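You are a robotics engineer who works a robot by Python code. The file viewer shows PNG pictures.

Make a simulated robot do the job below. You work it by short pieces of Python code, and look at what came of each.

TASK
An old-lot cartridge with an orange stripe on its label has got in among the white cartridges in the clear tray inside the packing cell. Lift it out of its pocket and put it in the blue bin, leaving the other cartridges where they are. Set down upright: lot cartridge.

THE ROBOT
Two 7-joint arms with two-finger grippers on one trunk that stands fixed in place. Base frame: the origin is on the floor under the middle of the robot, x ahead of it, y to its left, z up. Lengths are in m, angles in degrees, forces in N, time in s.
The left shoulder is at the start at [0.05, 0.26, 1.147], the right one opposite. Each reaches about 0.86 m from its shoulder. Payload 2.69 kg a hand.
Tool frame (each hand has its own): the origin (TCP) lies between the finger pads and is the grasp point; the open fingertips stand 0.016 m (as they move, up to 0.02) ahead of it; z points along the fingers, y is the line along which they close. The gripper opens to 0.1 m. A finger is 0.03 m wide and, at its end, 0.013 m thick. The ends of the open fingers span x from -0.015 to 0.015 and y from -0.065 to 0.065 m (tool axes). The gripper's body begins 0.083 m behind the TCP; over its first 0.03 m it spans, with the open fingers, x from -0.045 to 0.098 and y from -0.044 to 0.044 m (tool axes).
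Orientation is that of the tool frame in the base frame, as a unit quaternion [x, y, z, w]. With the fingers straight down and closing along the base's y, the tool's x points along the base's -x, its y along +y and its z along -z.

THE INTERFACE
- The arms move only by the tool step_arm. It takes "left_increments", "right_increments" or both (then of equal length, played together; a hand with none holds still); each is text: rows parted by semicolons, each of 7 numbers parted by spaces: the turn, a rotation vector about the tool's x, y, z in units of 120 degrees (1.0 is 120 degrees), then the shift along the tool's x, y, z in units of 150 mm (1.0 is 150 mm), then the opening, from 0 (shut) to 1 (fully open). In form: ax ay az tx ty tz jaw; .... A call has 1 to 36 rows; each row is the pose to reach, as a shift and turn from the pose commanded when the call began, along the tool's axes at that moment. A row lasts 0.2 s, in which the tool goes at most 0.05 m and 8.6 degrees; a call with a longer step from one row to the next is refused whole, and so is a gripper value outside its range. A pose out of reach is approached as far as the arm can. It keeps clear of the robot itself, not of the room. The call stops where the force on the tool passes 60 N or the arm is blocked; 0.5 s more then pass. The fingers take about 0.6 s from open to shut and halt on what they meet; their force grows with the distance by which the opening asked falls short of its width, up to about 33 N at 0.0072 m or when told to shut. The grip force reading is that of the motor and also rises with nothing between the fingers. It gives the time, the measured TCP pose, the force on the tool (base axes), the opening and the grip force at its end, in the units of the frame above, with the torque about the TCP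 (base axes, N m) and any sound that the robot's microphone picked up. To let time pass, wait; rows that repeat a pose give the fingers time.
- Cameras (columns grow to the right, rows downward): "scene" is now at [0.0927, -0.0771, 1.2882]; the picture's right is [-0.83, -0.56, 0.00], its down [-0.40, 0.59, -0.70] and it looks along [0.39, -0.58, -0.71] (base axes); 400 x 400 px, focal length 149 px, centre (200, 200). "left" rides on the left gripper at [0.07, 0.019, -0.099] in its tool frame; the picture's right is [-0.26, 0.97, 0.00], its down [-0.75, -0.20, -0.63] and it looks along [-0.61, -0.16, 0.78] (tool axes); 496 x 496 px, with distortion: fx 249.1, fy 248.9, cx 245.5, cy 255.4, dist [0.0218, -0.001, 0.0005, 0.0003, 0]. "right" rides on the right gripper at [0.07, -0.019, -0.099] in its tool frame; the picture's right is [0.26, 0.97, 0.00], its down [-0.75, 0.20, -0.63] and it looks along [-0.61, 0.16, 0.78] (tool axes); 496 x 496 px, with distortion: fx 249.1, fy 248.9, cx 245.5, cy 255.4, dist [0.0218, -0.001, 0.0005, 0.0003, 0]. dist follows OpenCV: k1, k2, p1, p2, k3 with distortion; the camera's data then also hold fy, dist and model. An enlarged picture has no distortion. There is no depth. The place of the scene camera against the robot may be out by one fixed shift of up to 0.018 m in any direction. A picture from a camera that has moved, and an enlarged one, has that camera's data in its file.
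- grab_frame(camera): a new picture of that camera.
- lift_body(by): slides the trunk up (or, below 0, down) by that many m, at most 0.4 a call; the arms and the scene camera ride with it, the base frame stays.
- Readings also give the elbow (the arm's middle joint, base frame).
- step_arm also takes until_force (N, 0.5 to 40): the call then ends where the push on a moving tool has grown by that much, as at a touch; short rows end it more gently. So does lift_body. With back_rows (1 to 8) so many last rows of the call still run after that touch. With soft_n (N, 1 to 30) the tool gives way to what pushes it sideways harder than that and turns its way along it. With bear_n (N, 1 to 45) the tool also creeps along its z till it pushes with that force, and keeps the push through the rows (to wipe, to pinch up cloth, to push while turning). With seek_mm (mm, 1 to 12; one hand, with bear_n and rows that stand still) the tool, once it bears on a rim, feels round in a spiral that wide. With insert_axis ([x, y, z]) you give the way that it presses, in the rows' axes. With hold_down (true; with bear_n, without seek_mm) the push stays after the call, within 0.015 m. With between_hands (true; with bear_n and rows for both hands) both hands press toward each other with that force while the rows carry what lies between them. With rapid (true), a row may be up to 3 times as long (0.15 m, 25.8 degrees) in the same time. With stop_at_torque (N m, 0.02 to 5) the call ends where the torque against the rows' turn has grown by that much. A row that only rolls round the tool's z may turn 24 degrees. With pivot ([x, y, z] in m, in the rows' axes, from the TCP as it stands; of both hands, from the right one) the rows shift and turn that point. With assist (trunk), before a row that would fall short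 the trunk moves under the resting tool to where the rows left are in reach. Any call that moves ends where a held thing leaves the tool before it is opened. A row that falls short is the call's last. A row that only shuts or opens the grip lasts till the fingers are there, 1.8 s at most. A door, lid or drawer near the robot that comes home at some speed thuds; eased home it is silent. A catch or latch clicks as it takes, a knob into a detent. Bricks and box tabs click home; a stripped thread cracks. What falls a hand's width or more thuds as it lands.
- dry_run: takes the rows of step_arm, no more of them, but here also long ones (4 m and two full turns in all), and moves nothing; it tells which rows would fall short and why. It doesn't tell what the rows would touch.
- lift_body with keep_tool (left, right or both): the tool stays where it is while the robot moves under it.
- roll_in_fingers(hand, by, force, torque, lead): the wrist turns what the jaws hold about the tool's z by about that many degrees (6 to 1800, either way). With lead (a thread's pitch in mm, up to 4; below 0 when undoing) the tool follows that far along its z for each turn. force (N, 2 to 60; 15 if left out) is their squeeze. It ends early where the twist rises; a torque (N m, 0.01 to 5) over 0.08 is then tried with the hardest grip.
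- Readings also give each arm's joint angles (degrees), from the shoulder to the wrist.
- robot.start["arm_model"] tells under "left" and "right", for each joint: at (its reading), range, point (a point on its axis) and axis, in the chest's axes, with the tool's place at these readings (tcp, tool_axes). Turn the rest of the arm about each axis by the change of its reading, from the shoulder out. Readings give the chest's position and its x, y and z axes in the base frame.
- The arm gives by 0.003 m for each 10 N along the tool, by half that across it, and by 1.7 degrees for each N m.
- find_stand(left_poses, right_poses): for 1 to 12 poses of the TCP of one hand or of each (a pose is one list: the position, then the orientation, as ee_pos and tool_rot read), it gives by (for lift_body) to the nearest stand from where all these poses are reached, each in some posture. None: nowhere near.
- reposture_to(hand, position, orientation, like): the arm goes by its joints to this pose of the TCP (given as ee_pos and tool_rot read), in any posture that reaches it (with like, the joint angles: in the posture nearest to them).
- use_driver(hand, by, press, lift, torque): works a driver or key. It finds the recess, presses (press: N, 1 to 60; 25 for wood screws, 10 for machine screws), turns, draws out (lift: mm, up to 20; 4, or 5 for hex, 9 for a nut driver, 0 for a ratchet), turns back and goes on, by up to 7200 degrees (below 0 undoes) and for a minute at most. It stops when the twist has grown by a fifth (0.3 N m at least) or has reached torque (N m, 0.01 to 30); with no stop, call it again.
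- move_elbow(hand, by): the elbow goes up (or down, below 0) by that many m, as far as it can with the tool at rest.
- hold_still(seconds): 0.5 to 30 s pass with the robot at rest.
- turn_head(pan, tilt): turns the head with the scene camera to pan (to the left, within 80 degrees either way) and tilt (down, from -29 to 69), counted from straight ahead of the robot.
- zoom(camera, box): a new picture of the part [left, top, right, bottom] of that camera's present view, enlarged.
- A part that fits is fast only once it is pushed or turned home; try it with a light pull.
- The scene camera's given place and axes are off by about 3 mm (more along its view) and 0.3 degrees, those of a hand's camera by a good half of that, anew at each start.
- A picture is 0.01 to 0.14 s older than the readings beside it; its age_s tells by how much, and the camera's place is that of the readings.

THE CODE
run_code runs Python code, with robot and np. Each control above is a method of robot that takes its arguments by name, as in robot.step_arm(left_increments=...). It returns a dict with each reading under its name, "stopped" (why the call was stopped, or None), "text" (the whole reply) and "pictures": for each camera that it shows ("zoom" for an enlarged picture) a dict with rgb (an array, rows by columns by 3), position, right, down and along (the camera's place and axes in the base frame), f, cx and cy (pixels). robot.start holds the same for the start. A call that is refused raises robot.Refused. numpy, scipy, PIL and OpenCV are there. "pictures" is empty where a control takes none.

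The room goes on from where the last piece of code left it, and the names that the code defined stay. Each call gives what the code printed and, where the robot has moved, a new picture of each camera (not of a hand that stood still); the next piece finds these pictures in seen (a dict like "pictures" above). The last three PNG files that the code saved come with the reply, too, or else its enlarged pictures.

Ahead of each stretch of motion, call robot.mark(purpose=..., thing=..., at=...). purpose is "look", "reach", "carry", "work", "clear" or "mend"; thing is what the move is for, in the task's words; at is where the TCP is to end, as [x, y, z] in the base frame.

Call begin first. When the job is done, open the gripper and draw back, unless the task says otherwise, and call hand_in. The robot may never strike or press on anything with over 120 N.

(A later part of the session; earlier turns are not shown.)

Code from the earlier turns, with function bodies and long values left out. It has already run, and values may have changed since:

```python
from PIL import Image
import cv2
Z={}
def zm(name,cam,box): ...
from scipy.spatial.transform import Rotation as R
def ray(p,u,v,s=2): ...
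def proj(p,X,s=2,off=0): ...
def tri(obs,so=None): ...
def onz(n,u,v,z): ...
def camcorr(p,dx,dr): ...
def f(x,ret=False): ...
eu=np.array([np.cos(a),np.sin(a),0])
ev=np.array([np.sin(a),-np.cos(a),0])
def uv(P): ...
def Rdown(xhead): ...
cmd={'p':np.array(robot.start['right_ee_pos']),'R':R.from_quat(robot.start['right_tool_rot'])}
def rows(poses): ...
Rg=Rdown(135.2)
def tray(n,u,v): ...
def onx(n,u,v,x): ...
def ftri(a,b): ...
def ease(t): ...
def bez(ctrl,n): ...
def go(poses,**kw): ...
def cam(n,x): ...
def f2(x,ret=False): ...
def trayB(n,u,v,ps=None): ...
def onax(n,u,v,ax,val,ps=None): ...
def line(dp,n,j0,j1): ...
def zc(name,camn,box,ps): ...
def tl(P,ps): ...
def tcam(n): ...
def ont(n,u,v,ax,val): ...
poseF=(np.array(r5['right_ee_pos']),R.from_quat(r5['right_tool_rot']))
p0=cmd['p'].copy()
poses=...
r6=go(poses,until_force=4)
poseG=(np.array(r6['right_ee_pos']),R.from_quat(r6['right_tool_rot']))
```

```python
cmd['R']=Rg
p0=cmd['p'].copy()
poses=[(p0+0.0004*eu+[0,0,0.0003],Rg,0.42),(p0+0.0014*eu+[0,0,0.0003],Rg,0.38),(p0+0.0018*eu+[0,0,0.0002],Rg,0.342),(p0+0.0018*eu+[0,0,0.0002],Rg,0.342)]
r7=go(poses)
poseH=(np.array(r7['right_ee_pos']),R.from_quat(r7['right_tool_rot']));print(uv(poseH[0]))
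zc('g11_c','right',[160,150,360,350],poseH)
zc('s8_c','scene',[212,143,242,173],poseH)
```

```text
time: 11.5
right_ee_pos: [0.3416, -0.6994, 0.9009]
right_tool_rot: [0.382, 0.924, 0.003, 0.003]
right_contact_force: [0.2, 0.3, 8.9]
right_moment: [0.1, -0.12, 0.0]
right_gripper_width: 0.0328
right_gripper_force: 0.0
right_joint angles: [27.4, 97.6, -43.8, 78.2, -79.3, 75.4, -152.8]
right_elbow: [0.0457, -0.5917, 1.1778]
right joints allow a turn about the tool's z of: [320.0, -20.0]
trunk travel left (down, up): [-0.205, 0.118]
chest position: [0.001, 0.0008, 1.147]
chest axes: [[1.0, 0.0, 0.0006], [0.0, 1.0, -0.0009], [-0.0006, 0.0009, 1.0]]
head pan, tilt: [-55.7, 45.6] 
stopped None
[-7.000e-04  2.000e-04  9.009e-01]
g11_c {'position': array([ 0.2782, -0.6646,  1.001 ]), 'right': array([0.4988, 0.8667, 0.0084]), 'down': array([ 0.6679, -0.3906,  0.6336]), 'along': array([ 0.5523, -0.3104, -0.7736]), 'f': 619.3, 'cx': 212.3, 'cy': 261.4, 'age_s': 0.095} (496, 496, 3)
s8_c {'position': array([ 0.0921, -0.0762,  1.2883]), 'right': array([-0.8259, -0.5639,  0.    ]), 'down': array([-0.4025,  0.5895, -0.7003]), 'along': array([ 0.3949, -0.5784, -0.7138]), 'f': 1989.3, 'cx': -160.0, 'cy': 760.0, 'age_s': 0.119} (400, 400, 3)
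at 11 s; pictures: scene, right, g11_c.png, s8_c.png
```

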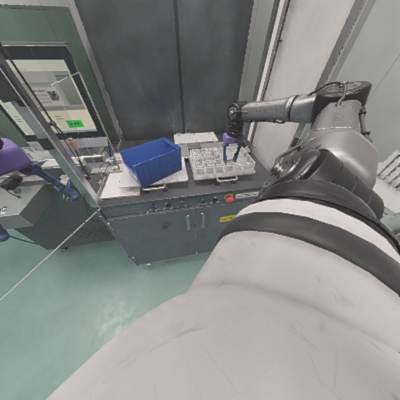

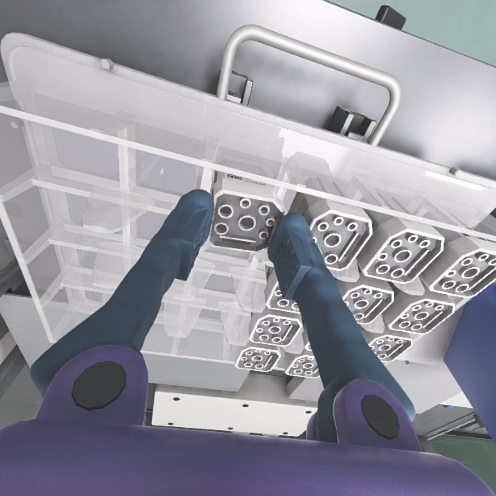

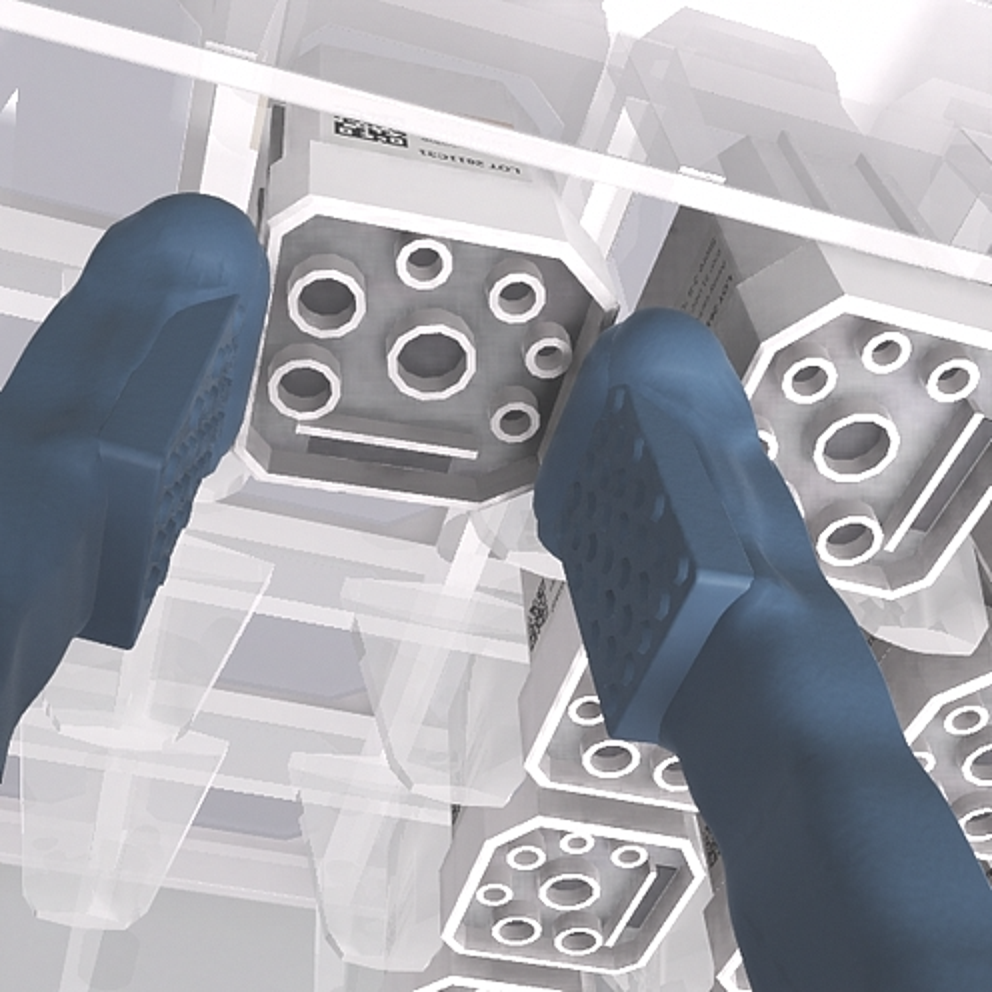

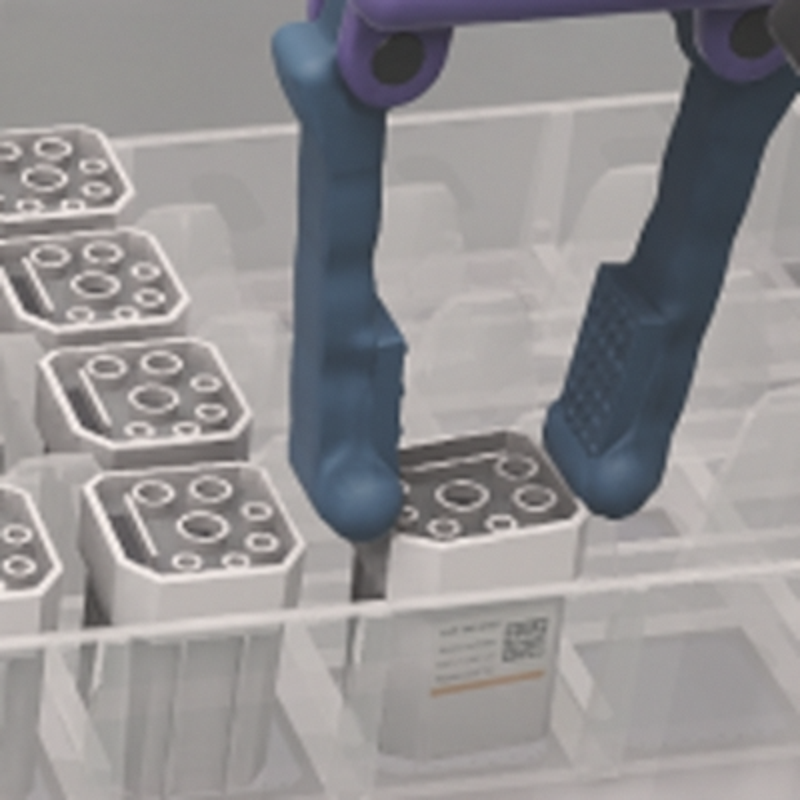

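```python
def enh(name,lo=150,hi=255):
    a=Z[name]['rgb'].astype(float);a=np.clip((a-lo)/(hi-lo),0,1)*255
    Image.fromarray(a.astype('uint8')).resize((a.shape[1]*2,a.shape[0]*2),Image.BICUBIC).save(name+'.png')
zc('e1','right',[0,100,220,320],poseH);enh('e1',170)
zc('e2','right',[190,210,300,320],poseH);enh('e2',120)
zc('s_e3','scene',[228,146,254,172],poseH);enh('s_e3',120,220)
```

```text
e1 {'position': array([ 0.2782, -0.6646,  1.001 ]), 'right': array([0.4988, 0.8667, 0.0084]), 'down': array([ 0.6679, -0.3906,  0.6336]), 'along': array([ 0.5523, -0.3104, -0.7736]), 'f': 564.4, 'cx': 549.6, 'cy': 349.7, 'age_s': 0.095} (496, 496, 3)
e2 {'position': array([ 0.2782, -0.6646,  1.001 ]), 'right': array([0.4988, 0.8667, 0.0084]), 'down': array([ 0.6679, -0.3906,  0.6336]), 'along': array([ 0.5523, -0.3104, -0.7736]), 'f': 1123.2, 'cx': 250.3, 'cy': 204.7, 'age_s': 0.095} (496, 496, 3)
s_e3 {'position': array([ 0.0921, -0.0762,  1.2883]), 'right': array([-0.8259, -0.5639,  0.    ]), 'down': array([-0.4025,  0.5895, -0.7003]), 'along': array([ 0.3949, -0.5784, -0.7138]), 'f': 2295.3, 'cx': -430.8, 'cy': 830.8, 'age_s': 0.119} (400, 400, 3)
at 11 s; pictures: e1.png, e2.png, s_e3.png
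```

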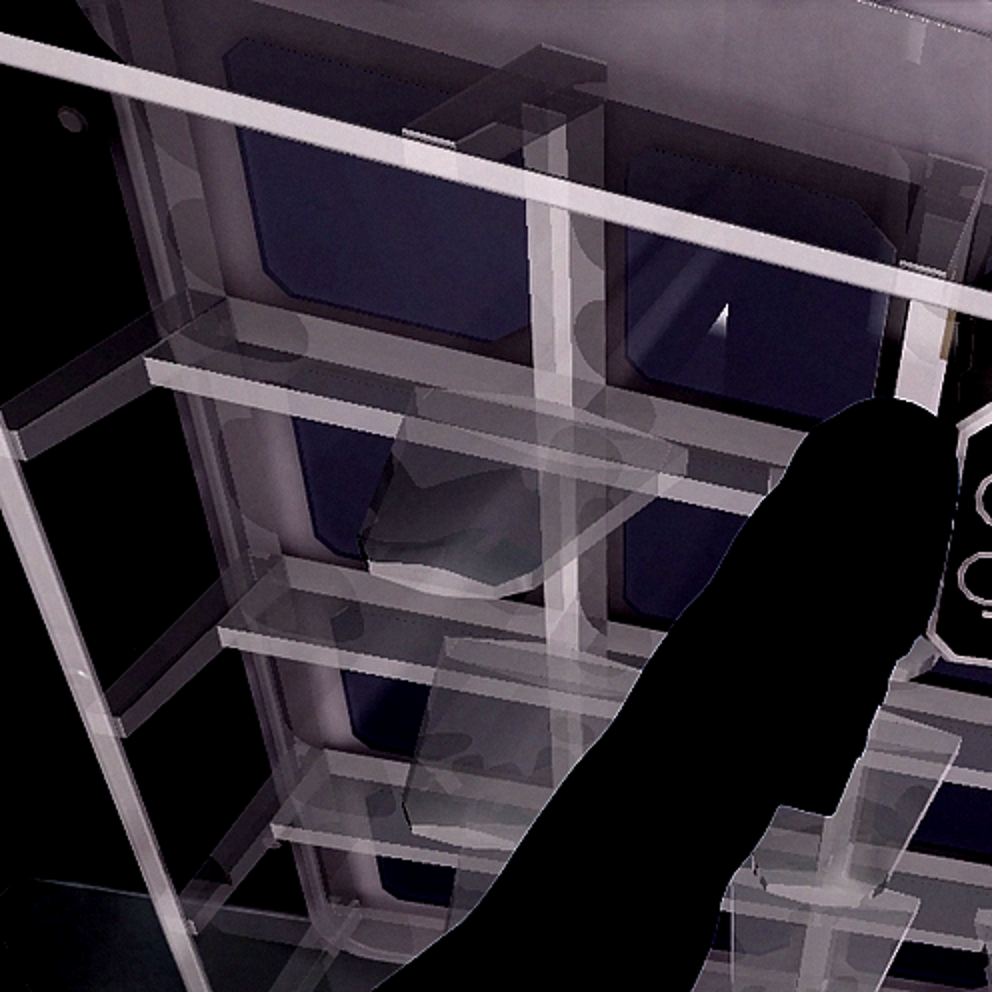

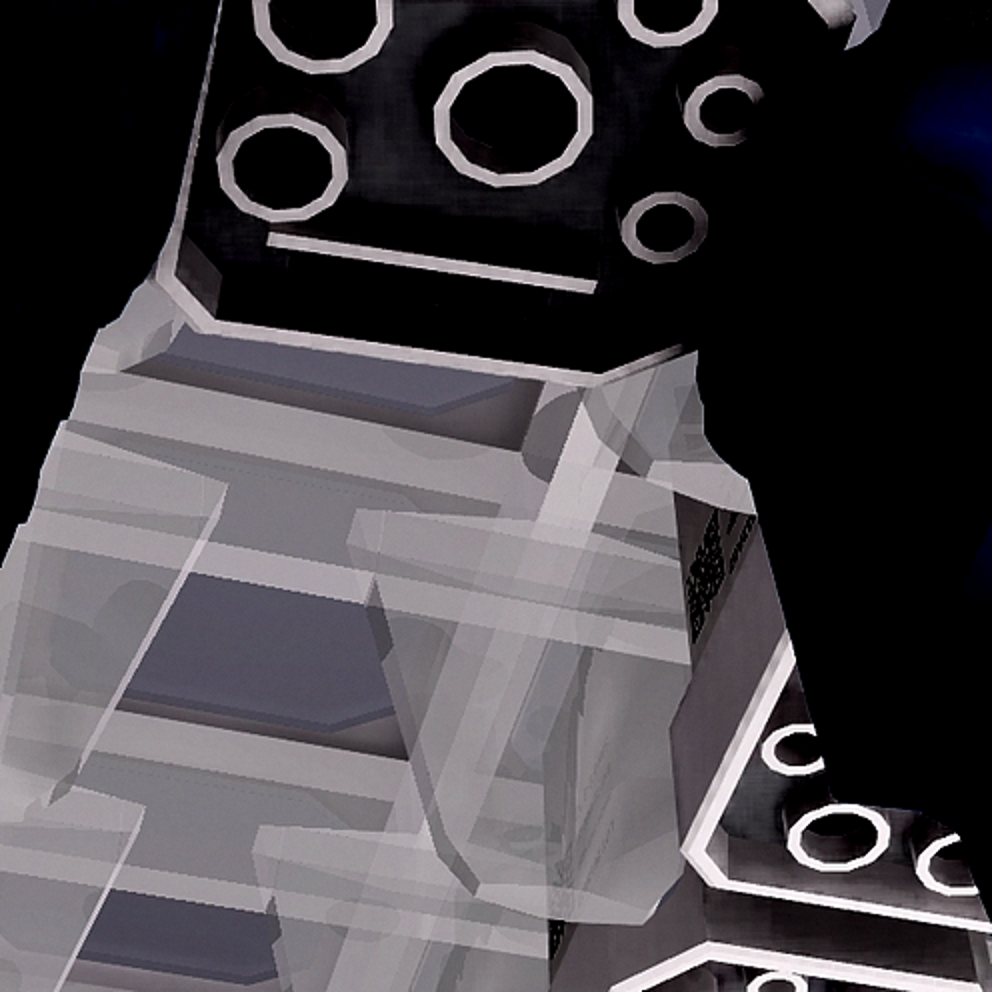

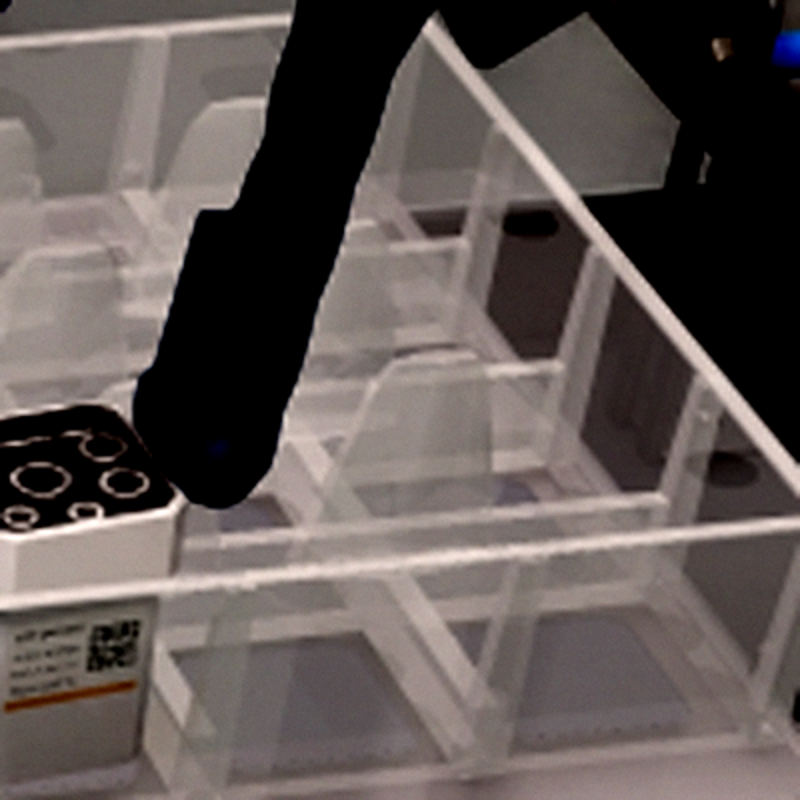

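```python
def gray(n): return cv2.cvtColor(Z[n]['rgb'],cv2.COLOR_RGB2GRAY).astype(np.float32)
def track(n0,n1,box,rad=20):
    a=gray(n0);b=gray(n1);l,t,r_,bt=[v//2 for v in box]
    tp=a[t:bt,l:r_];L0=max(0,l-rad);T0=max(0,t-rad);s=b[T0:bt+rad,L0:r_+rad]
    m=cv2.matchTemplate(s,tp,cv2.TM_CCOEFF_NORMED);_,mx,_,(x,y)=cv2.minMaxLoc(m)
    def sp(a,b,c): return 0.5*(a-c)/(a-2*b+c)
    dx=sp(*m[y,x-1:x+2]) if 0<x<m.shape[1]-1 else 0;dy=sp(*m[y-1:y+2,x]) if 0<y<m.shape[0]-1 else 0
    return np.array([x+dx+L0-l,y+dy+T0-t])*2
B={'ref':(50,340,230,440),'tgt':(430,465,560,535),'tgtlab':(420,620,550,700),'nb':(130,470,270,570),'nbbot':(110,730,280,796),'piv+':(350,10,450,75),'pad-':(620,240,690,420)}
for n in ['s4_c','s5_c','s6_c','s7_c','s8_c']:
    rf=track('s3_c',n,B['ref'])
    print(n,rf.round(1),{k:((track('s3_c',n,b,30)-rf)/5.17).round(2).tolist() for k,b in B.items() if k!='ref'})
def ring(n,u,v,r):
    g=gray(n);u/=2;v/=2;r/=2
    for it in range(3):
        th=np.linspace(0,2*np.pi,72,endpoint=False);rr=np.linspace(0.55*r,1.4*r,40)
        xs=u-0.5+np.outer(np.cos(th),rr);ys=v-0.5+np.outer(np.sin(th),rr)
        s=cv2.remap(g,xs.astype('f'),ys.astype('f'),cv2.INTER_LINEAR)
        w=np.clip(s-(s.max(1,keepdims=True)-20),0,None);rm=(w*rr).sum(1)/w.sum(1)
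        e=cv2.fitEllipse(np.stack([u+rm*np.cos(th),v+rm*np.sin(th)],1).astype('f'));u,v=e[0]
    return u*2,v*2
F={'g_c':(0.0232,[(429,339,36),(330,274,31),(507,403,20),(826,425,33),(848,331,20),(571,873,22),(578,922,17)]),
'g2_c':(0.0187,[(443,368,37),(342,301,32),(524,433,21),(851,456,34),(877,359,20),(584,905,22),(590,955,17)]),
'g5_c':(0.017,[(435,375,38),(329,312,33),(519,438,21),(845,464,35),(873,368,21),(573,910,22),(581,960,17)]),
'g8_c':(0.015,[(436,379,38),(329,316,33),(523,443,21),(876,480,35),(904,382,21),(577,918,22),(586,969,17)]),
'g10_c':(0.015,[(442,383,38),(335,320,33),(528,447,21),(886,476,35),(917,380,21),(580,922,22),(590,971,17)]),
'g11_c':(0.019,[(431,362,38),(326,302,33),(514,422,21),(857,447,35),(885,352,21),(568,891,22),(579,941,17)])}
for n,(zz,fs) in F.items():
    print(n,[(ont(n,*ring(n,*f_),2,zz)[:2]*1000).round(1).tolist() for f_ in fs])
```

```text
s4_c [ 0.1 -0.1] {'tgt': [-0.10999999940395355, -0.019999999552965164], 'tgtlab': [-0.10999999940395355, -0.05000000074505806], 'nb': [-0.009999999776482582, -0.0], 'nbbot': [-0.009999999776482582, -0.009999999776482582], 'piv+': [0.36000001430511475, 6.309999942779541], 'pad-': [-0.12999999523162842, 5.440000057220459]}
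s5_c [ 0.2 -0.2] {'tgt': [-0.8700000047683716, -0.10000000149011612], 'tgtlab': [-0.49000000953674316, -0.1599999964237213], 'nb': [-1.1100000143051147, 0.05999999865889549], 'nbbot': [-0.9700000286102295, 0.05000000074505806], 'piv+': [-1.350000023841858, 7.710000038146973], 'pad-': [-1.8300000429153442, 7.079999923706055]}
s6_c [-0.2  0.6] {'tgt': [-0.7900000214576721, -0.12999999523162842], 'tgtlab': [-0.4300000071525574, -0.1899999976158142], 'nb': [-4.199999809265137, -0.07999999821186066], 'nbbot': [-4.0, 0.17000000178813934], 'piv+': [-1.909999966621399, 9.979999542236328], 'pad-': [-0.8100000023841858, 8.84000015258789]}
s7_c [ 0.1 -0.2] {'tgt': [-0.800000011920929, -0.12999999523162842], 'tgtlab': [-0.4099999964237213, -0.1899999976158142], 'nb': [-4.320000171661377, 0.4099999964237213], 'nbbot': [-4.21999979019165, 0.4099999964237213], 'piv+': [-1.2300000190734863, 10.029999732971191], 'pad-': [-0.029999999329447746, 8.890000343322754]}
s8_c [0.1 3.7] {'tgt': [-1.159999966621399, -1.2200000286102295], 'tgtlab': [0.699999988079071, -1.3899999856948853], 'nb': [-3.5399999618530273, 0.23000000417232513], 'nbbot': [-3.37, 0.05], 'piv+': [-1.590000033378601, 5.409999847412109], 'pad-': [-5.070000171661377, 4.880000114440918]}
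g_c [[0.7, 1.4], [5.8, -11.0], [-5.4, 12.6], [1.2, 49.8], [13.5, 46.7], [-90.0, 49.7], [-103.0, 55.7]]
g2_c [[0.1, 3.1], [5.2, -9.5], [-6.0, 14.5], [0.7, 52.2], [13.3, 49.2], [-91.9, 52.1], [-105.1, 58.3]]
g5_c [[-0.1, 2.2], [4.4, -10.6], [-5.8, 13.7], [0.6, 51.3], [13.1, 48.3], [-91.4, 50.0], [-104.5, 56.1]]
g8_c [[0.7, 2.2], [5.2, -10.6], [-5.0, 13.8], [0.6, 54.3], [13.1, 51.3], [-90.7, 50.2], [-103.8, 56.4]]
g10_c [[0.4, 3.0], [4.9, -9.9], [-5.3, 14.5], [1.0, 55.4], [13.6, 52.5], [-91.1, 51.0], [-104.3, 57.2]]
g11_c [[0.3, 1.8], [4.4, -11.0], [-5.0, 13.1], [1.8, 52.6], [14.2, 49.8], [-89.4, 48.8], [-102.2, 54.8]]
at 11 s; pictures: none, as the robot has not moved
```

```python
p0=cmd['p'].copy();print(uv(p0))
robot.mark(purpose='mend',thing='old-lot cartridge with the orange stripe',at=[0.338,-0.703,0.888])
poses=[(p0+[0,0,0.003],Rg,0.342),(p0+[0,0,0.0055]-0.001*eu,Rg,0.38),(p0+[0,0,0.0055]-0.003*eu,Rg,0.44),(p0+[0,0,0.0055]-0.004*eu,Rg,0.44)]
r8=go(poses)
poseI=(np.array(r8['right_ee_pos']),R.from_quat(r8['right_tool_rot']));print(uv(poseI[0]))
zc('g12_c','right',[160,150,360,350],poseI)
zc('s9_c','scene',[212,143,242,173],poseI)
n='s9_c';rf=track('s3_c',n,B['ref'])
print(n,rf.round(1),{k:np.round((track('s3_c',n,b,30)-rf).astype(float)/5.17,2).tolist() for k,b in B.items() if k!='ref'})
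print([ont('g4',222,213,0,x) for x in (0.008,0.0095,0.011)], ont('g4',603,360,2,0.0135))
```

```text
[-7.000e-04  3.000e-04  8.968e-01]
time: 12.5
right_ee_pos: [0.3373, -0.7023, 0.8999]
right_tool_rot: [0.381, 0.925, -0.001, 0.0]
right_contact_force: [-0.3, -0.1, 0.5]
right_moment: [-0.02, 0.01, 0.0]
right_gripper_width: 0.0439
right_gripper_force: 0.0
right_joint angles: [27.3, 98.1, -44.0, 78.4, -79.4, 75.5, -152.9]
right_elbow: [0.0459, -0.5866, 1.1826]
right joints allow a turn about the tool's z of: [320.0, -20.0]
trunk travel left (down, up): [-0.205, 0.118]
chest position: [-0.0006, -0.0004, 1.1467]
chest axes: [[1.0, 0.0, 0.0], [0.0, 1.0, 0.0], [0.0, 0.0, 1.0]]
head pan, tilt: [-55.7, 45.6] 
stopped None
[-5.800e-03 -8.000e-04  8.999e-01]
g12_c {'position': array([ 0.2754, -0.6666,  1.0007]), 'right': array([ 0.499 ,  0.8666, -0.0027]), 'down': array([ 0.6742, -0.3863,  0.6293]), 'along': array([ 0.5443, -0.3158, -0.7771]), 'f': 619.3, 'cx': 212.3, 'cy': 261.4, 'age_s': 0.112} (496, 496, 3)
s9_c {'position': array([ 0.0927, -0.0772,  1.288 ]), 'right': array([-0.8258, -0.5639,  0.    ]), 'down': array([-0.403 ,  0.5902, -0.6995]), 'along': array([ 0.3945, -0.5776, -0.7147]), 'f': 1989.3, 'cx': -160.0, 'cy': 760.0, 'age_s': 0.102} (400, 400, 3)
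s9_c [ 0.2 -0.2] {'tgt': [0.95, -0.31], 'tgtlab': [1.29, -0.36], 'nb': [-3.46, 0.34], 'nbbot': [-3.38, 0.29], 'piv+': [2.33, 4.77], 'pad-': [3.0, 3.69]}
[array([ 0.008 , -0.0382,  0.0187]), array([ 0.0095, -0.0377,  0.0158]), array([ 0.011 , -0.0372,  0.013 ])] [ 0.0081 -0.0211  0.0135]
at 13 s; pictures: scene, right, g12_c.png, s9_c.png
```

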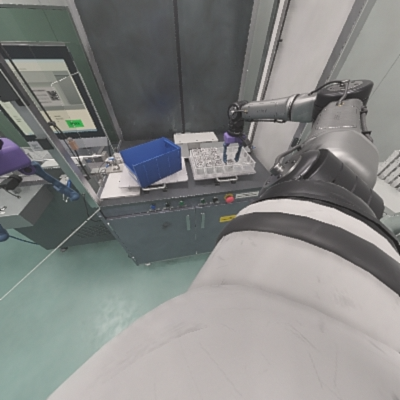

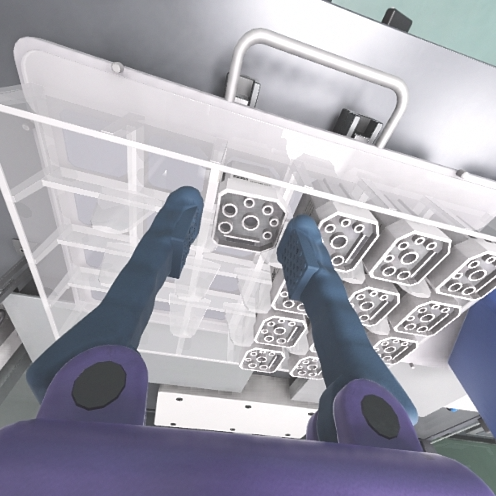

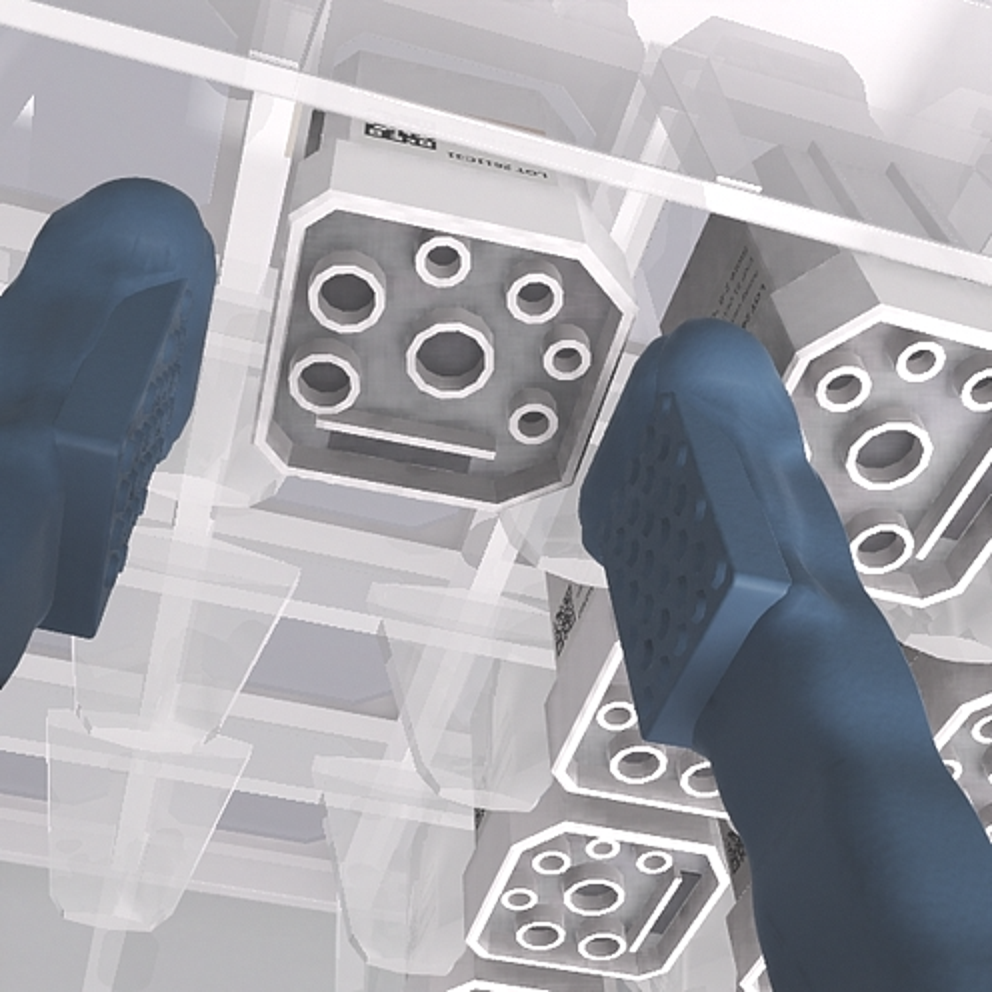

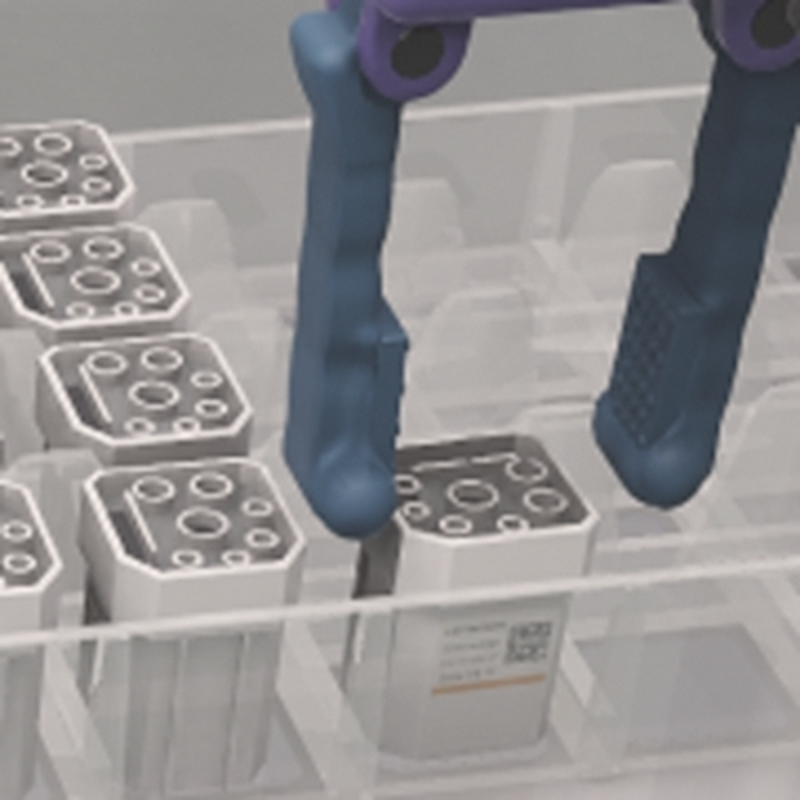

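```python
fs=[(450,359,38),(346,298,33),(533,423,21),(888,455,35),(921,361,21),(594,897,22),(601,946,17)]
for zz in (0.0195,0.0205):
    Q=[ont('g12_c',*ring('g12_c',*f_),2,zz)[:2]*1000 for f_ in fs]
    print(zz,[q.round(1).tolist() for q in Q],np.linalg.norm(Q[1]-Q[2]))
    print([(ont('g12_c',*p,2,zz)[:2]*1000).round(1).tolist() for p in [(289,215),(254,440),(639,309),(572,484),(797,353)]])
```

```text
0.0195 [[0.7, 3.8], [5.3, -9.0], [-5.0, 15.3], [1.3, 57.2], [13.9, 54.3], [-90.4, 53.4], [-103.5, 59.5]] 26.3928020490436
[[13.2, -16.8], [-15.4, -15.4], [12.2, 21.7], [-12.0, 22.4], [11.5, 40.5]]
0.0205 [[0.1, 3.9], [4.7, -8.9], [-5.6, 15.6], [0.8, 57.8], [13.4, 54.9], [-91.8, 54.0], [-105.0, 60.2]] 26.577057775457387
[[12.7, -16.8], [-16.1, -15.4], [11.7, 22.0], [-12.7, 22.8], [11.0, 41.0]]
at 13 s; pictures: none, as the robot has not moved
```

```python
print([uv(onz('h_c',*p,0.875)) for p in [(68,73),(120,85),(555,207),(600,217)]])
p0=cmd['p'].copy()
path=[(0.001,0.0005),(0.0011,0.003),(0.0005,0.0042),(-0.001,0.0044),(-0.0012,0.0055),(-0.001,0.008),(-0.0008,0.011),(-0.0008,0.013),(-0.0008,0.0138)]
poses=[(p0+du*eu+[0,0,-dz],Rg,0.44) for du,dz in path]
r9=go(poses,until_force=5)
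poseJ=(np.array(r9['right_ee_pos']),R.from_quat(r9['right_tool_rot']));print(uv(poseJ[0]))
zc('g13_c','right',[160,150,360,350],poseJ)
zc('s10_c','scene',[212,143,242,173],poseJ)
n='s10_c';rf=track('s3_c',n,B['ref'])
print(n,rf.round(1),{k:np.round((track('s3_c',n,b,30)-rf).astype(float)/5.17,2).tolist() for k,b in B.items() if k!='ref'})
```

```text
[array([-0.029 , -0.0263,  0.875 ]), array([-0.0239, -0.0265,  0.875 ]), array([ 0.0209, -0.0262,  0.875 ]), array([ 0.0257, -0.0264,  0.875 ])]
time: 14.5
right_ee_pos: [0.3369, -0.7035, 0.8975]
right_tool_rot: [0.381, 0.925, -0.001, 0.0]
right_contact_force: [-0.3, 0.2, 0.6]
right_moment: [0.01, -0.01, 0.01]
right_gripper_width: 0.0439
right_gripper_force: 0.1
right_joint angles: [27.0, 97.9, -44.3, 78.0, -79.4, 74.9, -153.2]
right_elbow: [0.0496, -0.5897, 1.1823]
right joints allow a turn about the tool's z of: [330.0, -10.0]
trunk travel left (down, up): [-0.205, 0.118]
chest position: [-0.0007, -0.0002, 1.1466]
chest axes: [[1.0, 0.0, 0.0001], [0.0, 1.0, -0.0002], [-0.0001, 0.0002, 1.0]]
head pan, tilt: [-55.7, 45.6]
stopped in row 8 (right hand): the force on the tool changed by as much as was asked; the commanded pose now lies on the row's line, as far along as the tool got 
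stopped stopped in row 8 (right hand): the force on the tool changed by as much as was asked; the commanded pose now lies on the row's line, as far along as the tool got
[-6.900e-03 -2.000e-04  8.975e-01]
g13_c {'position': array([ 0.2759, -0.6669,  0.9971]), 'right': array([ 0.4977,  0.8674, -0.0019]), 'down': array([ 0.6734, -0.3851,  0.631 ]), 'along': array([ 0.5465, -0.3153, -0.7758]), 'f': 619.3, 'cx': 212.3, 'cy': 261.4, 'age_s': 0.098} (496, 496, 3)
s10_c {'position': array([ 0.0927, -0.0769,  1.288 ]), 'right': array([-8.258e-01, -5.639e-01,  1.000e-04]), 'down': array([-0.4029,  0.59  , -0.6997]), 'along': array([ 0.3945, -0.5779, -0.7144]), 'f': 1989.3, 'cx': -160.0, 'cy': 760.0, 'age_s': 0.122} (400, 400, 3)
s10_c [ 0.  -0.5] {'tgt': [2.06, -0.83], 'tgtlab': [2.27, -0.86], 'nb': [-3.54, 0.28], 'nbbot': [-3.4, 0.29], 'piv+': [3.15, 8.63], 'pad-': [3.42, 7.18]}
at 15 s; pictures: scene, right, g13_c.png, s10_c.png
```

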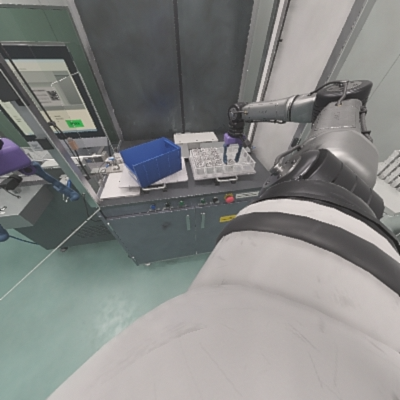

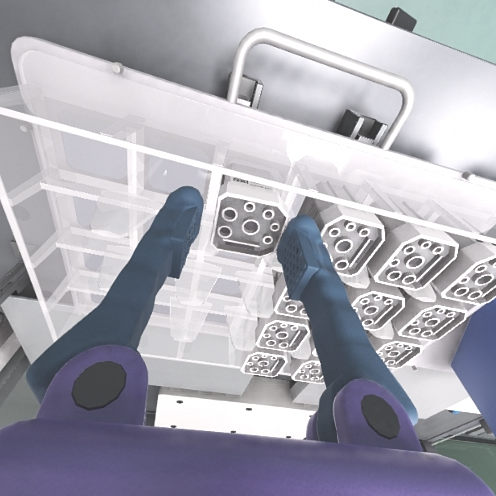

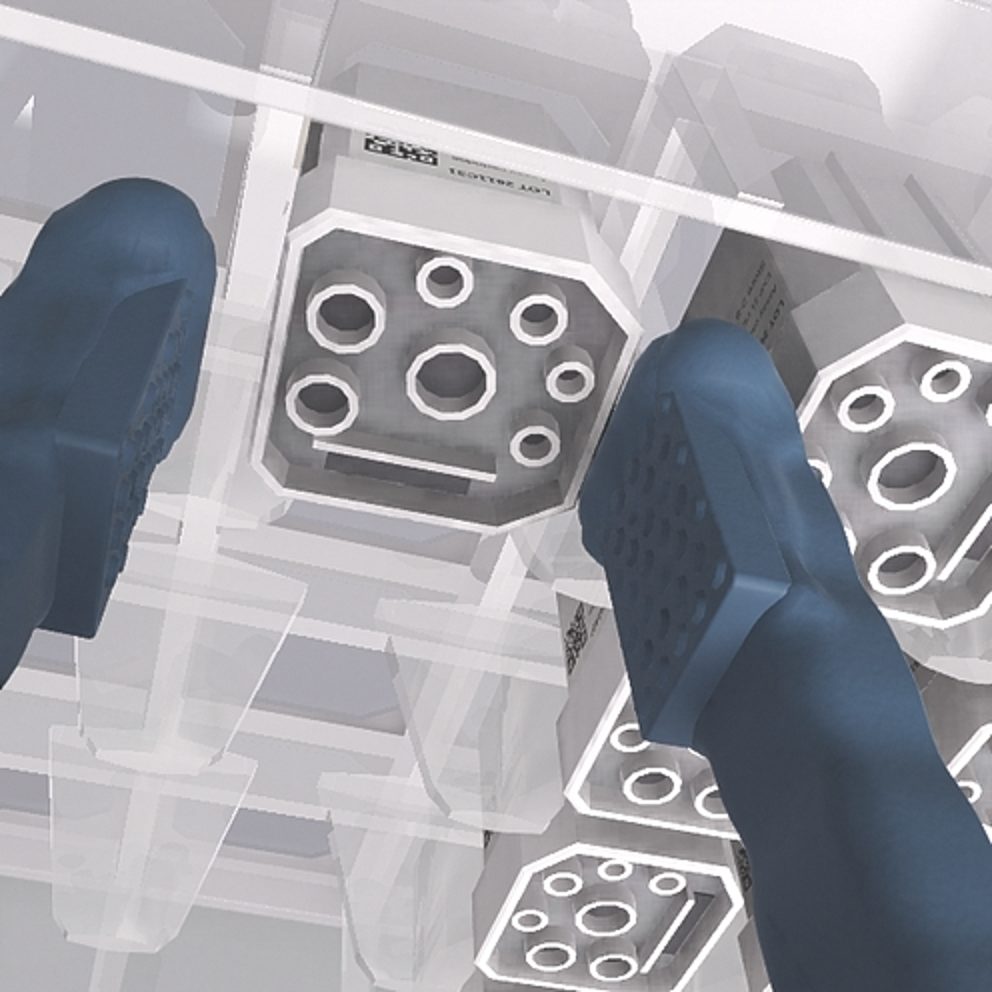

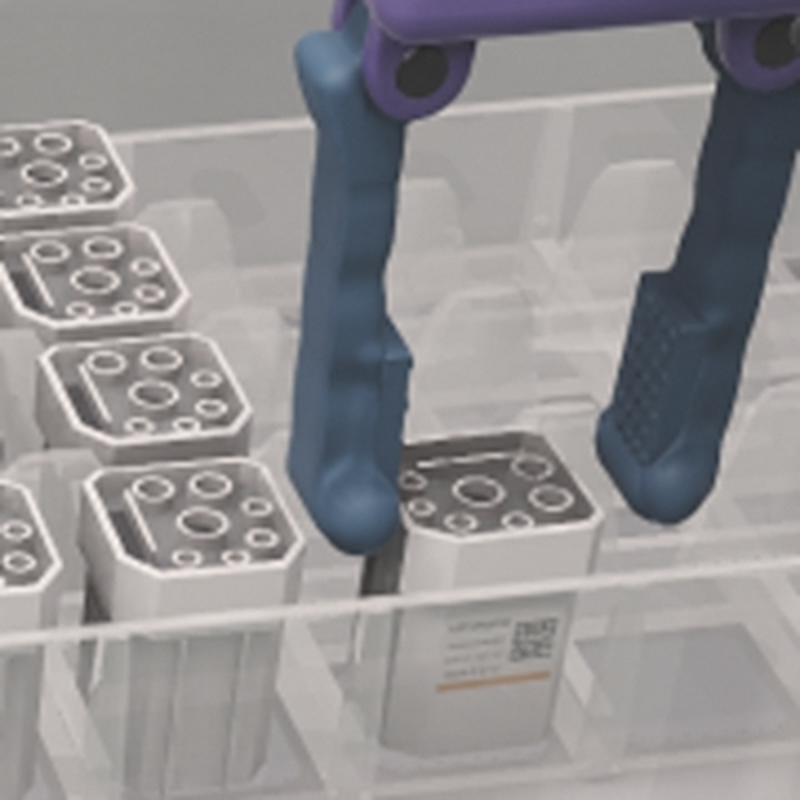

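```python
fs=[(451,381,38),(345,318,33),(534,446,21),(913,476,35),(944,381,21),(606,917,22),(613,966,17)]
for zz in (0.015,0.016):
    Q=[ont('g13_c',*ring('g13_c',*f_),2,zz)[:2]*1000 for f_ in fs]
    print(zz,[q.round(1).tolist() for q in Q],np.linalg.norm(Q[1]-Q[2]))
    print([(ont('g13_c',*p,2,zz)[:2]*1000).round(1).tolist() for p in [(287,234),(251,461),(645,331),(574,507),(818,373)]])
zc('g14','right',[255,195,340,280],poseJ)
zc('g15','right',[155,175,260,280],poseJ);enh('g15',100)
print('pilasters',[ont('g13_c',*p,2,0.022) for p in [(260,68),(311,80),(738,194),(783,205)]])
print('post tops',[ont('g13_c',*p,2,0.022) for p in [(65,935),(175,932),(100,760),(225,755),(435,815),(548,830),(535,577),(255,515)]])
```

```text
0.015 [[0.8, 3.8], [5.4, -8.9], [-5.0, 15.2], [2.0, 58.2], [14.5, 55.4], [-89.3, 54.4], [-102.2, 60.5]] 26.248238036104443
[[13.3, -16.6], [-15.1, -15.3], [12.1, 21.7], [-12.0, 22.2], [12.0, 41.6]]
0.016 [[0.2, 4.0], [4.8, -8.9], [-5.6, 15.5], [1.4, 58.9], [14.0, 56.1], [-90.7, 55.1], [-103.7, 61.2]] 26.523951440160644
[[12.8, -16.6], [-15.8, -15.3], [11.6, 22.1], [-12.7, 22.6], [11.5, 42.1]]
g14 {'position': array([ 0.2759, -0.6669,  0.9971]), 'right': array([ 0.4977,  0.8674, -0.0019]), 'down': array([ 0.6734, -0.3851,  0.631 ]), 'along': array([ 0.5465, -0.3153, -0.7758]), 'f': 1453.6, 'cx': -54.6, 'cy': 352.3, 'age_s': 0.098} (496, 496, 3)
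g15 {'position': array([ 0.2759, -0.6669,  0.9971]), 'right': array([ 0.4977,  0.8674, -0.0019]), 'down': array([ 0.6734, -0.3851,  0.631 ]), 'along': array([ 0.5465, -0.3153, -0.7758]), 'f': 1177.4, 'cx': 427.1, 'cy': 379.6, 'age_s': 0.098} (496, 496, 3)
pilasters [array([ 0.0262, -0.0223,  0.022 ]), array([ 0.0263, -0.0173,  0.022 ]), array([0.0261, 0.0276, 0.022 ]), array([0.0262, 0.0326, 0.022 ])]
post tops [array([-0.1269, -0.0288,  0.022 ]), array([-0.1213, -0.0107,  0.022 ]), array([-0.0798, -0.0274,  0.022 ]), array([-0.074 , -0.0097,  0.022 ]), array([-0.0797,  0.0238,  0.022 ]), array([-0.0788,  0.0418,  0.022 ]), array([-0.0292,  0.0236,  0.022 ]), array([-0.0283, -0.0133,  0.022 ])]
at 15 s; pictures: g14.png, g15.png
```

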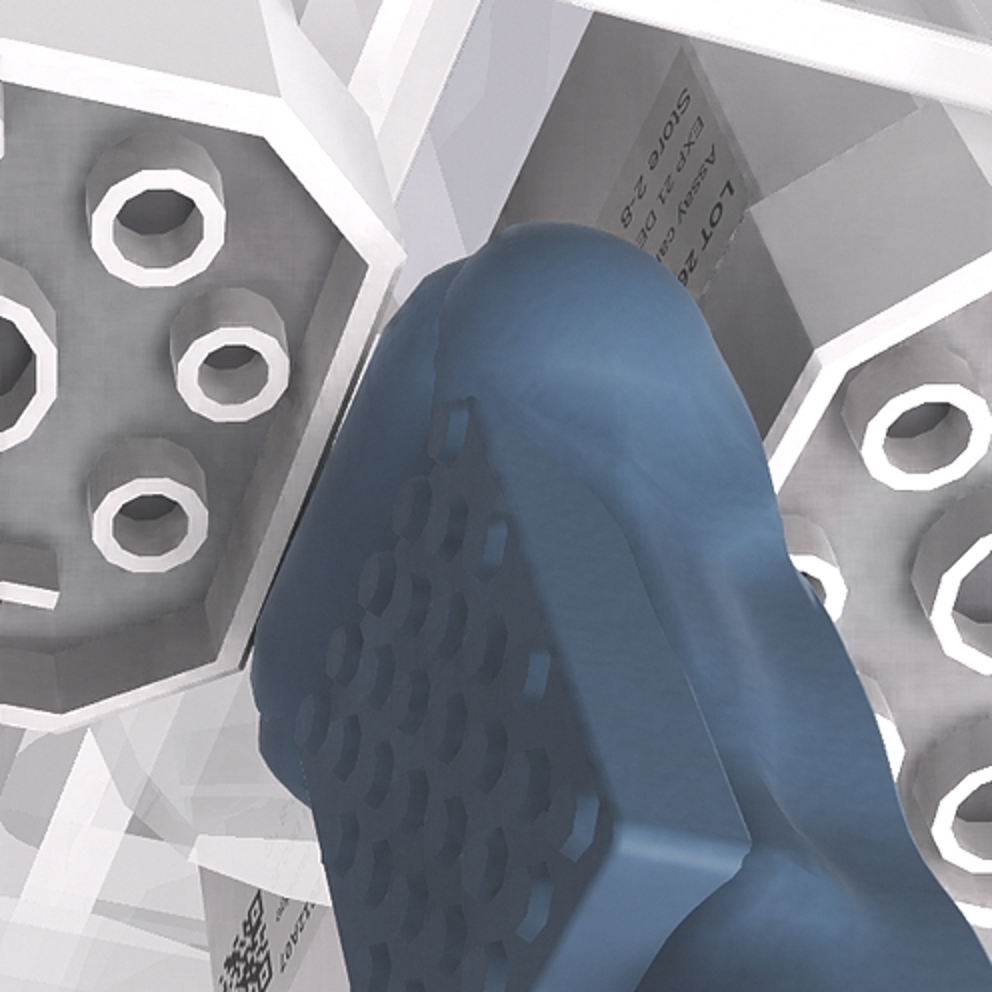

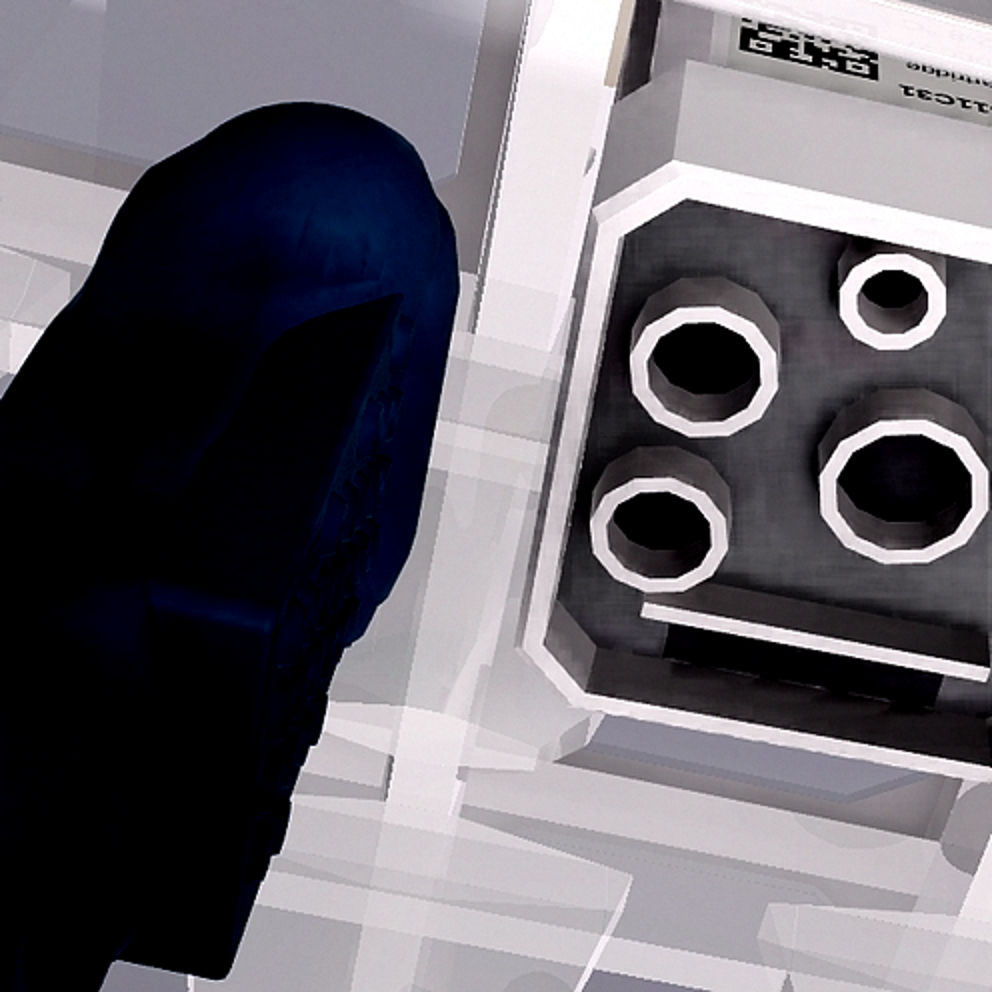

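```python
cmd['R']=Rg
p0=cmd['p'].copy()
path=[(0.001,-0.0008),(0.0011,0.001),(0.0011,0.0032),(0.0011,0.0032),(0.0011,0.0032),(0.0011,0.0032)]
poses=[(p0+du*eu-0.001*ev+[0,0,-dz],Rg,0.44) for du,dz in path]
r10=go(poses)
poseK=(np.array(r10['right_ee_pos']),R.from_quat(r10['right_tool_rot']));print(uv(poseK[0]))
zc('g16_c','right',[160,150,360,350],poseK)
zc('s11_c','scene',[212,143,242,173],poseK)
n='s11_c';rf=track('s3_c',n,B['ref'])
print(n,rf.round(1),{k:np.round((track('s3_c',n,b,30)-rf).astype(float)/5.17,2).tolist() for k,b in B.items() if k!='ref'})
```

```text
time: 15.9
right_ee_pos: [0.3371, -0.7015, 0.8925]
right_tool_rot: [0.381, 0.925, 0.0, -0.001]
right_contact_force: [0.5, 0.2, -0.6]
right_mean force: [0.09, -0.13, 3.22]
right_moment: [0.0, -0.01, -0.02]
right_gripper_width: 0.0439
right_gripper_force: 0.0
right_joint angles: [26.8, 97.7, -44.6, 78.3, -79.4, 74.4, -152.9]
right_elbow: [0.0497, -0.5895, 1.1795]
right joints allow a turn about the tool's z of: [320.0, -20.0]
trunk travel left (down, up): [-0.205, 0.118]
chest position: [-0.0004, -0.0007, 1.1466]
chest axes: [[1.0, 0.0, -0.0002], [0.0, 1.0, 0.0003], [0.0002, -0.0003, 1.0]]
head pan, tilt: [-55.7, 45.6] 
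stopped None
[-0.0054 -0.0015  0.8925]
g16_c {'position': array([ 0.2764, -0.6653,  0.9919]), 'right': array([ 0.499 ,  0.8665, -0.    ]), 'down': array([ 0.6732, -0.3877,  0.6298]), 'along': array([ 0.5456, -0.3143, -0.7768]), 'f': 619.3, 'cx': 212.3, 'cy': 261.4, 'age_s': 0.11} (496, 496, 3)
s11_c {'position': array([ 0.0929, -0.0775,  1.2878]), 'right': array([-0.8259, -0.5639,  0.    ]), 'down': array([-0.4031,  0.5905, -0.6992]), 'along': array([ 0.3943, -0.5774, -0.715 ]), 'f': 1989.3, 'cx': -160.0, 'cy': 760.0, 'age_s': 0.101} (400, 400, 3)
s11_c [ 0.3 -0.3] {'tgt': [1.6, -0.33], 'tgtlab': [1.87, -0.36], 'nb': [-3.45, 0.3], 'nbbot': [-3.39, 0.3], 'piv+': [2.38, 11.67], 'pad-': [1.45, 11.67]}
at 16 s; pictures: scene, right, g16_c.png, s11_c.png
```

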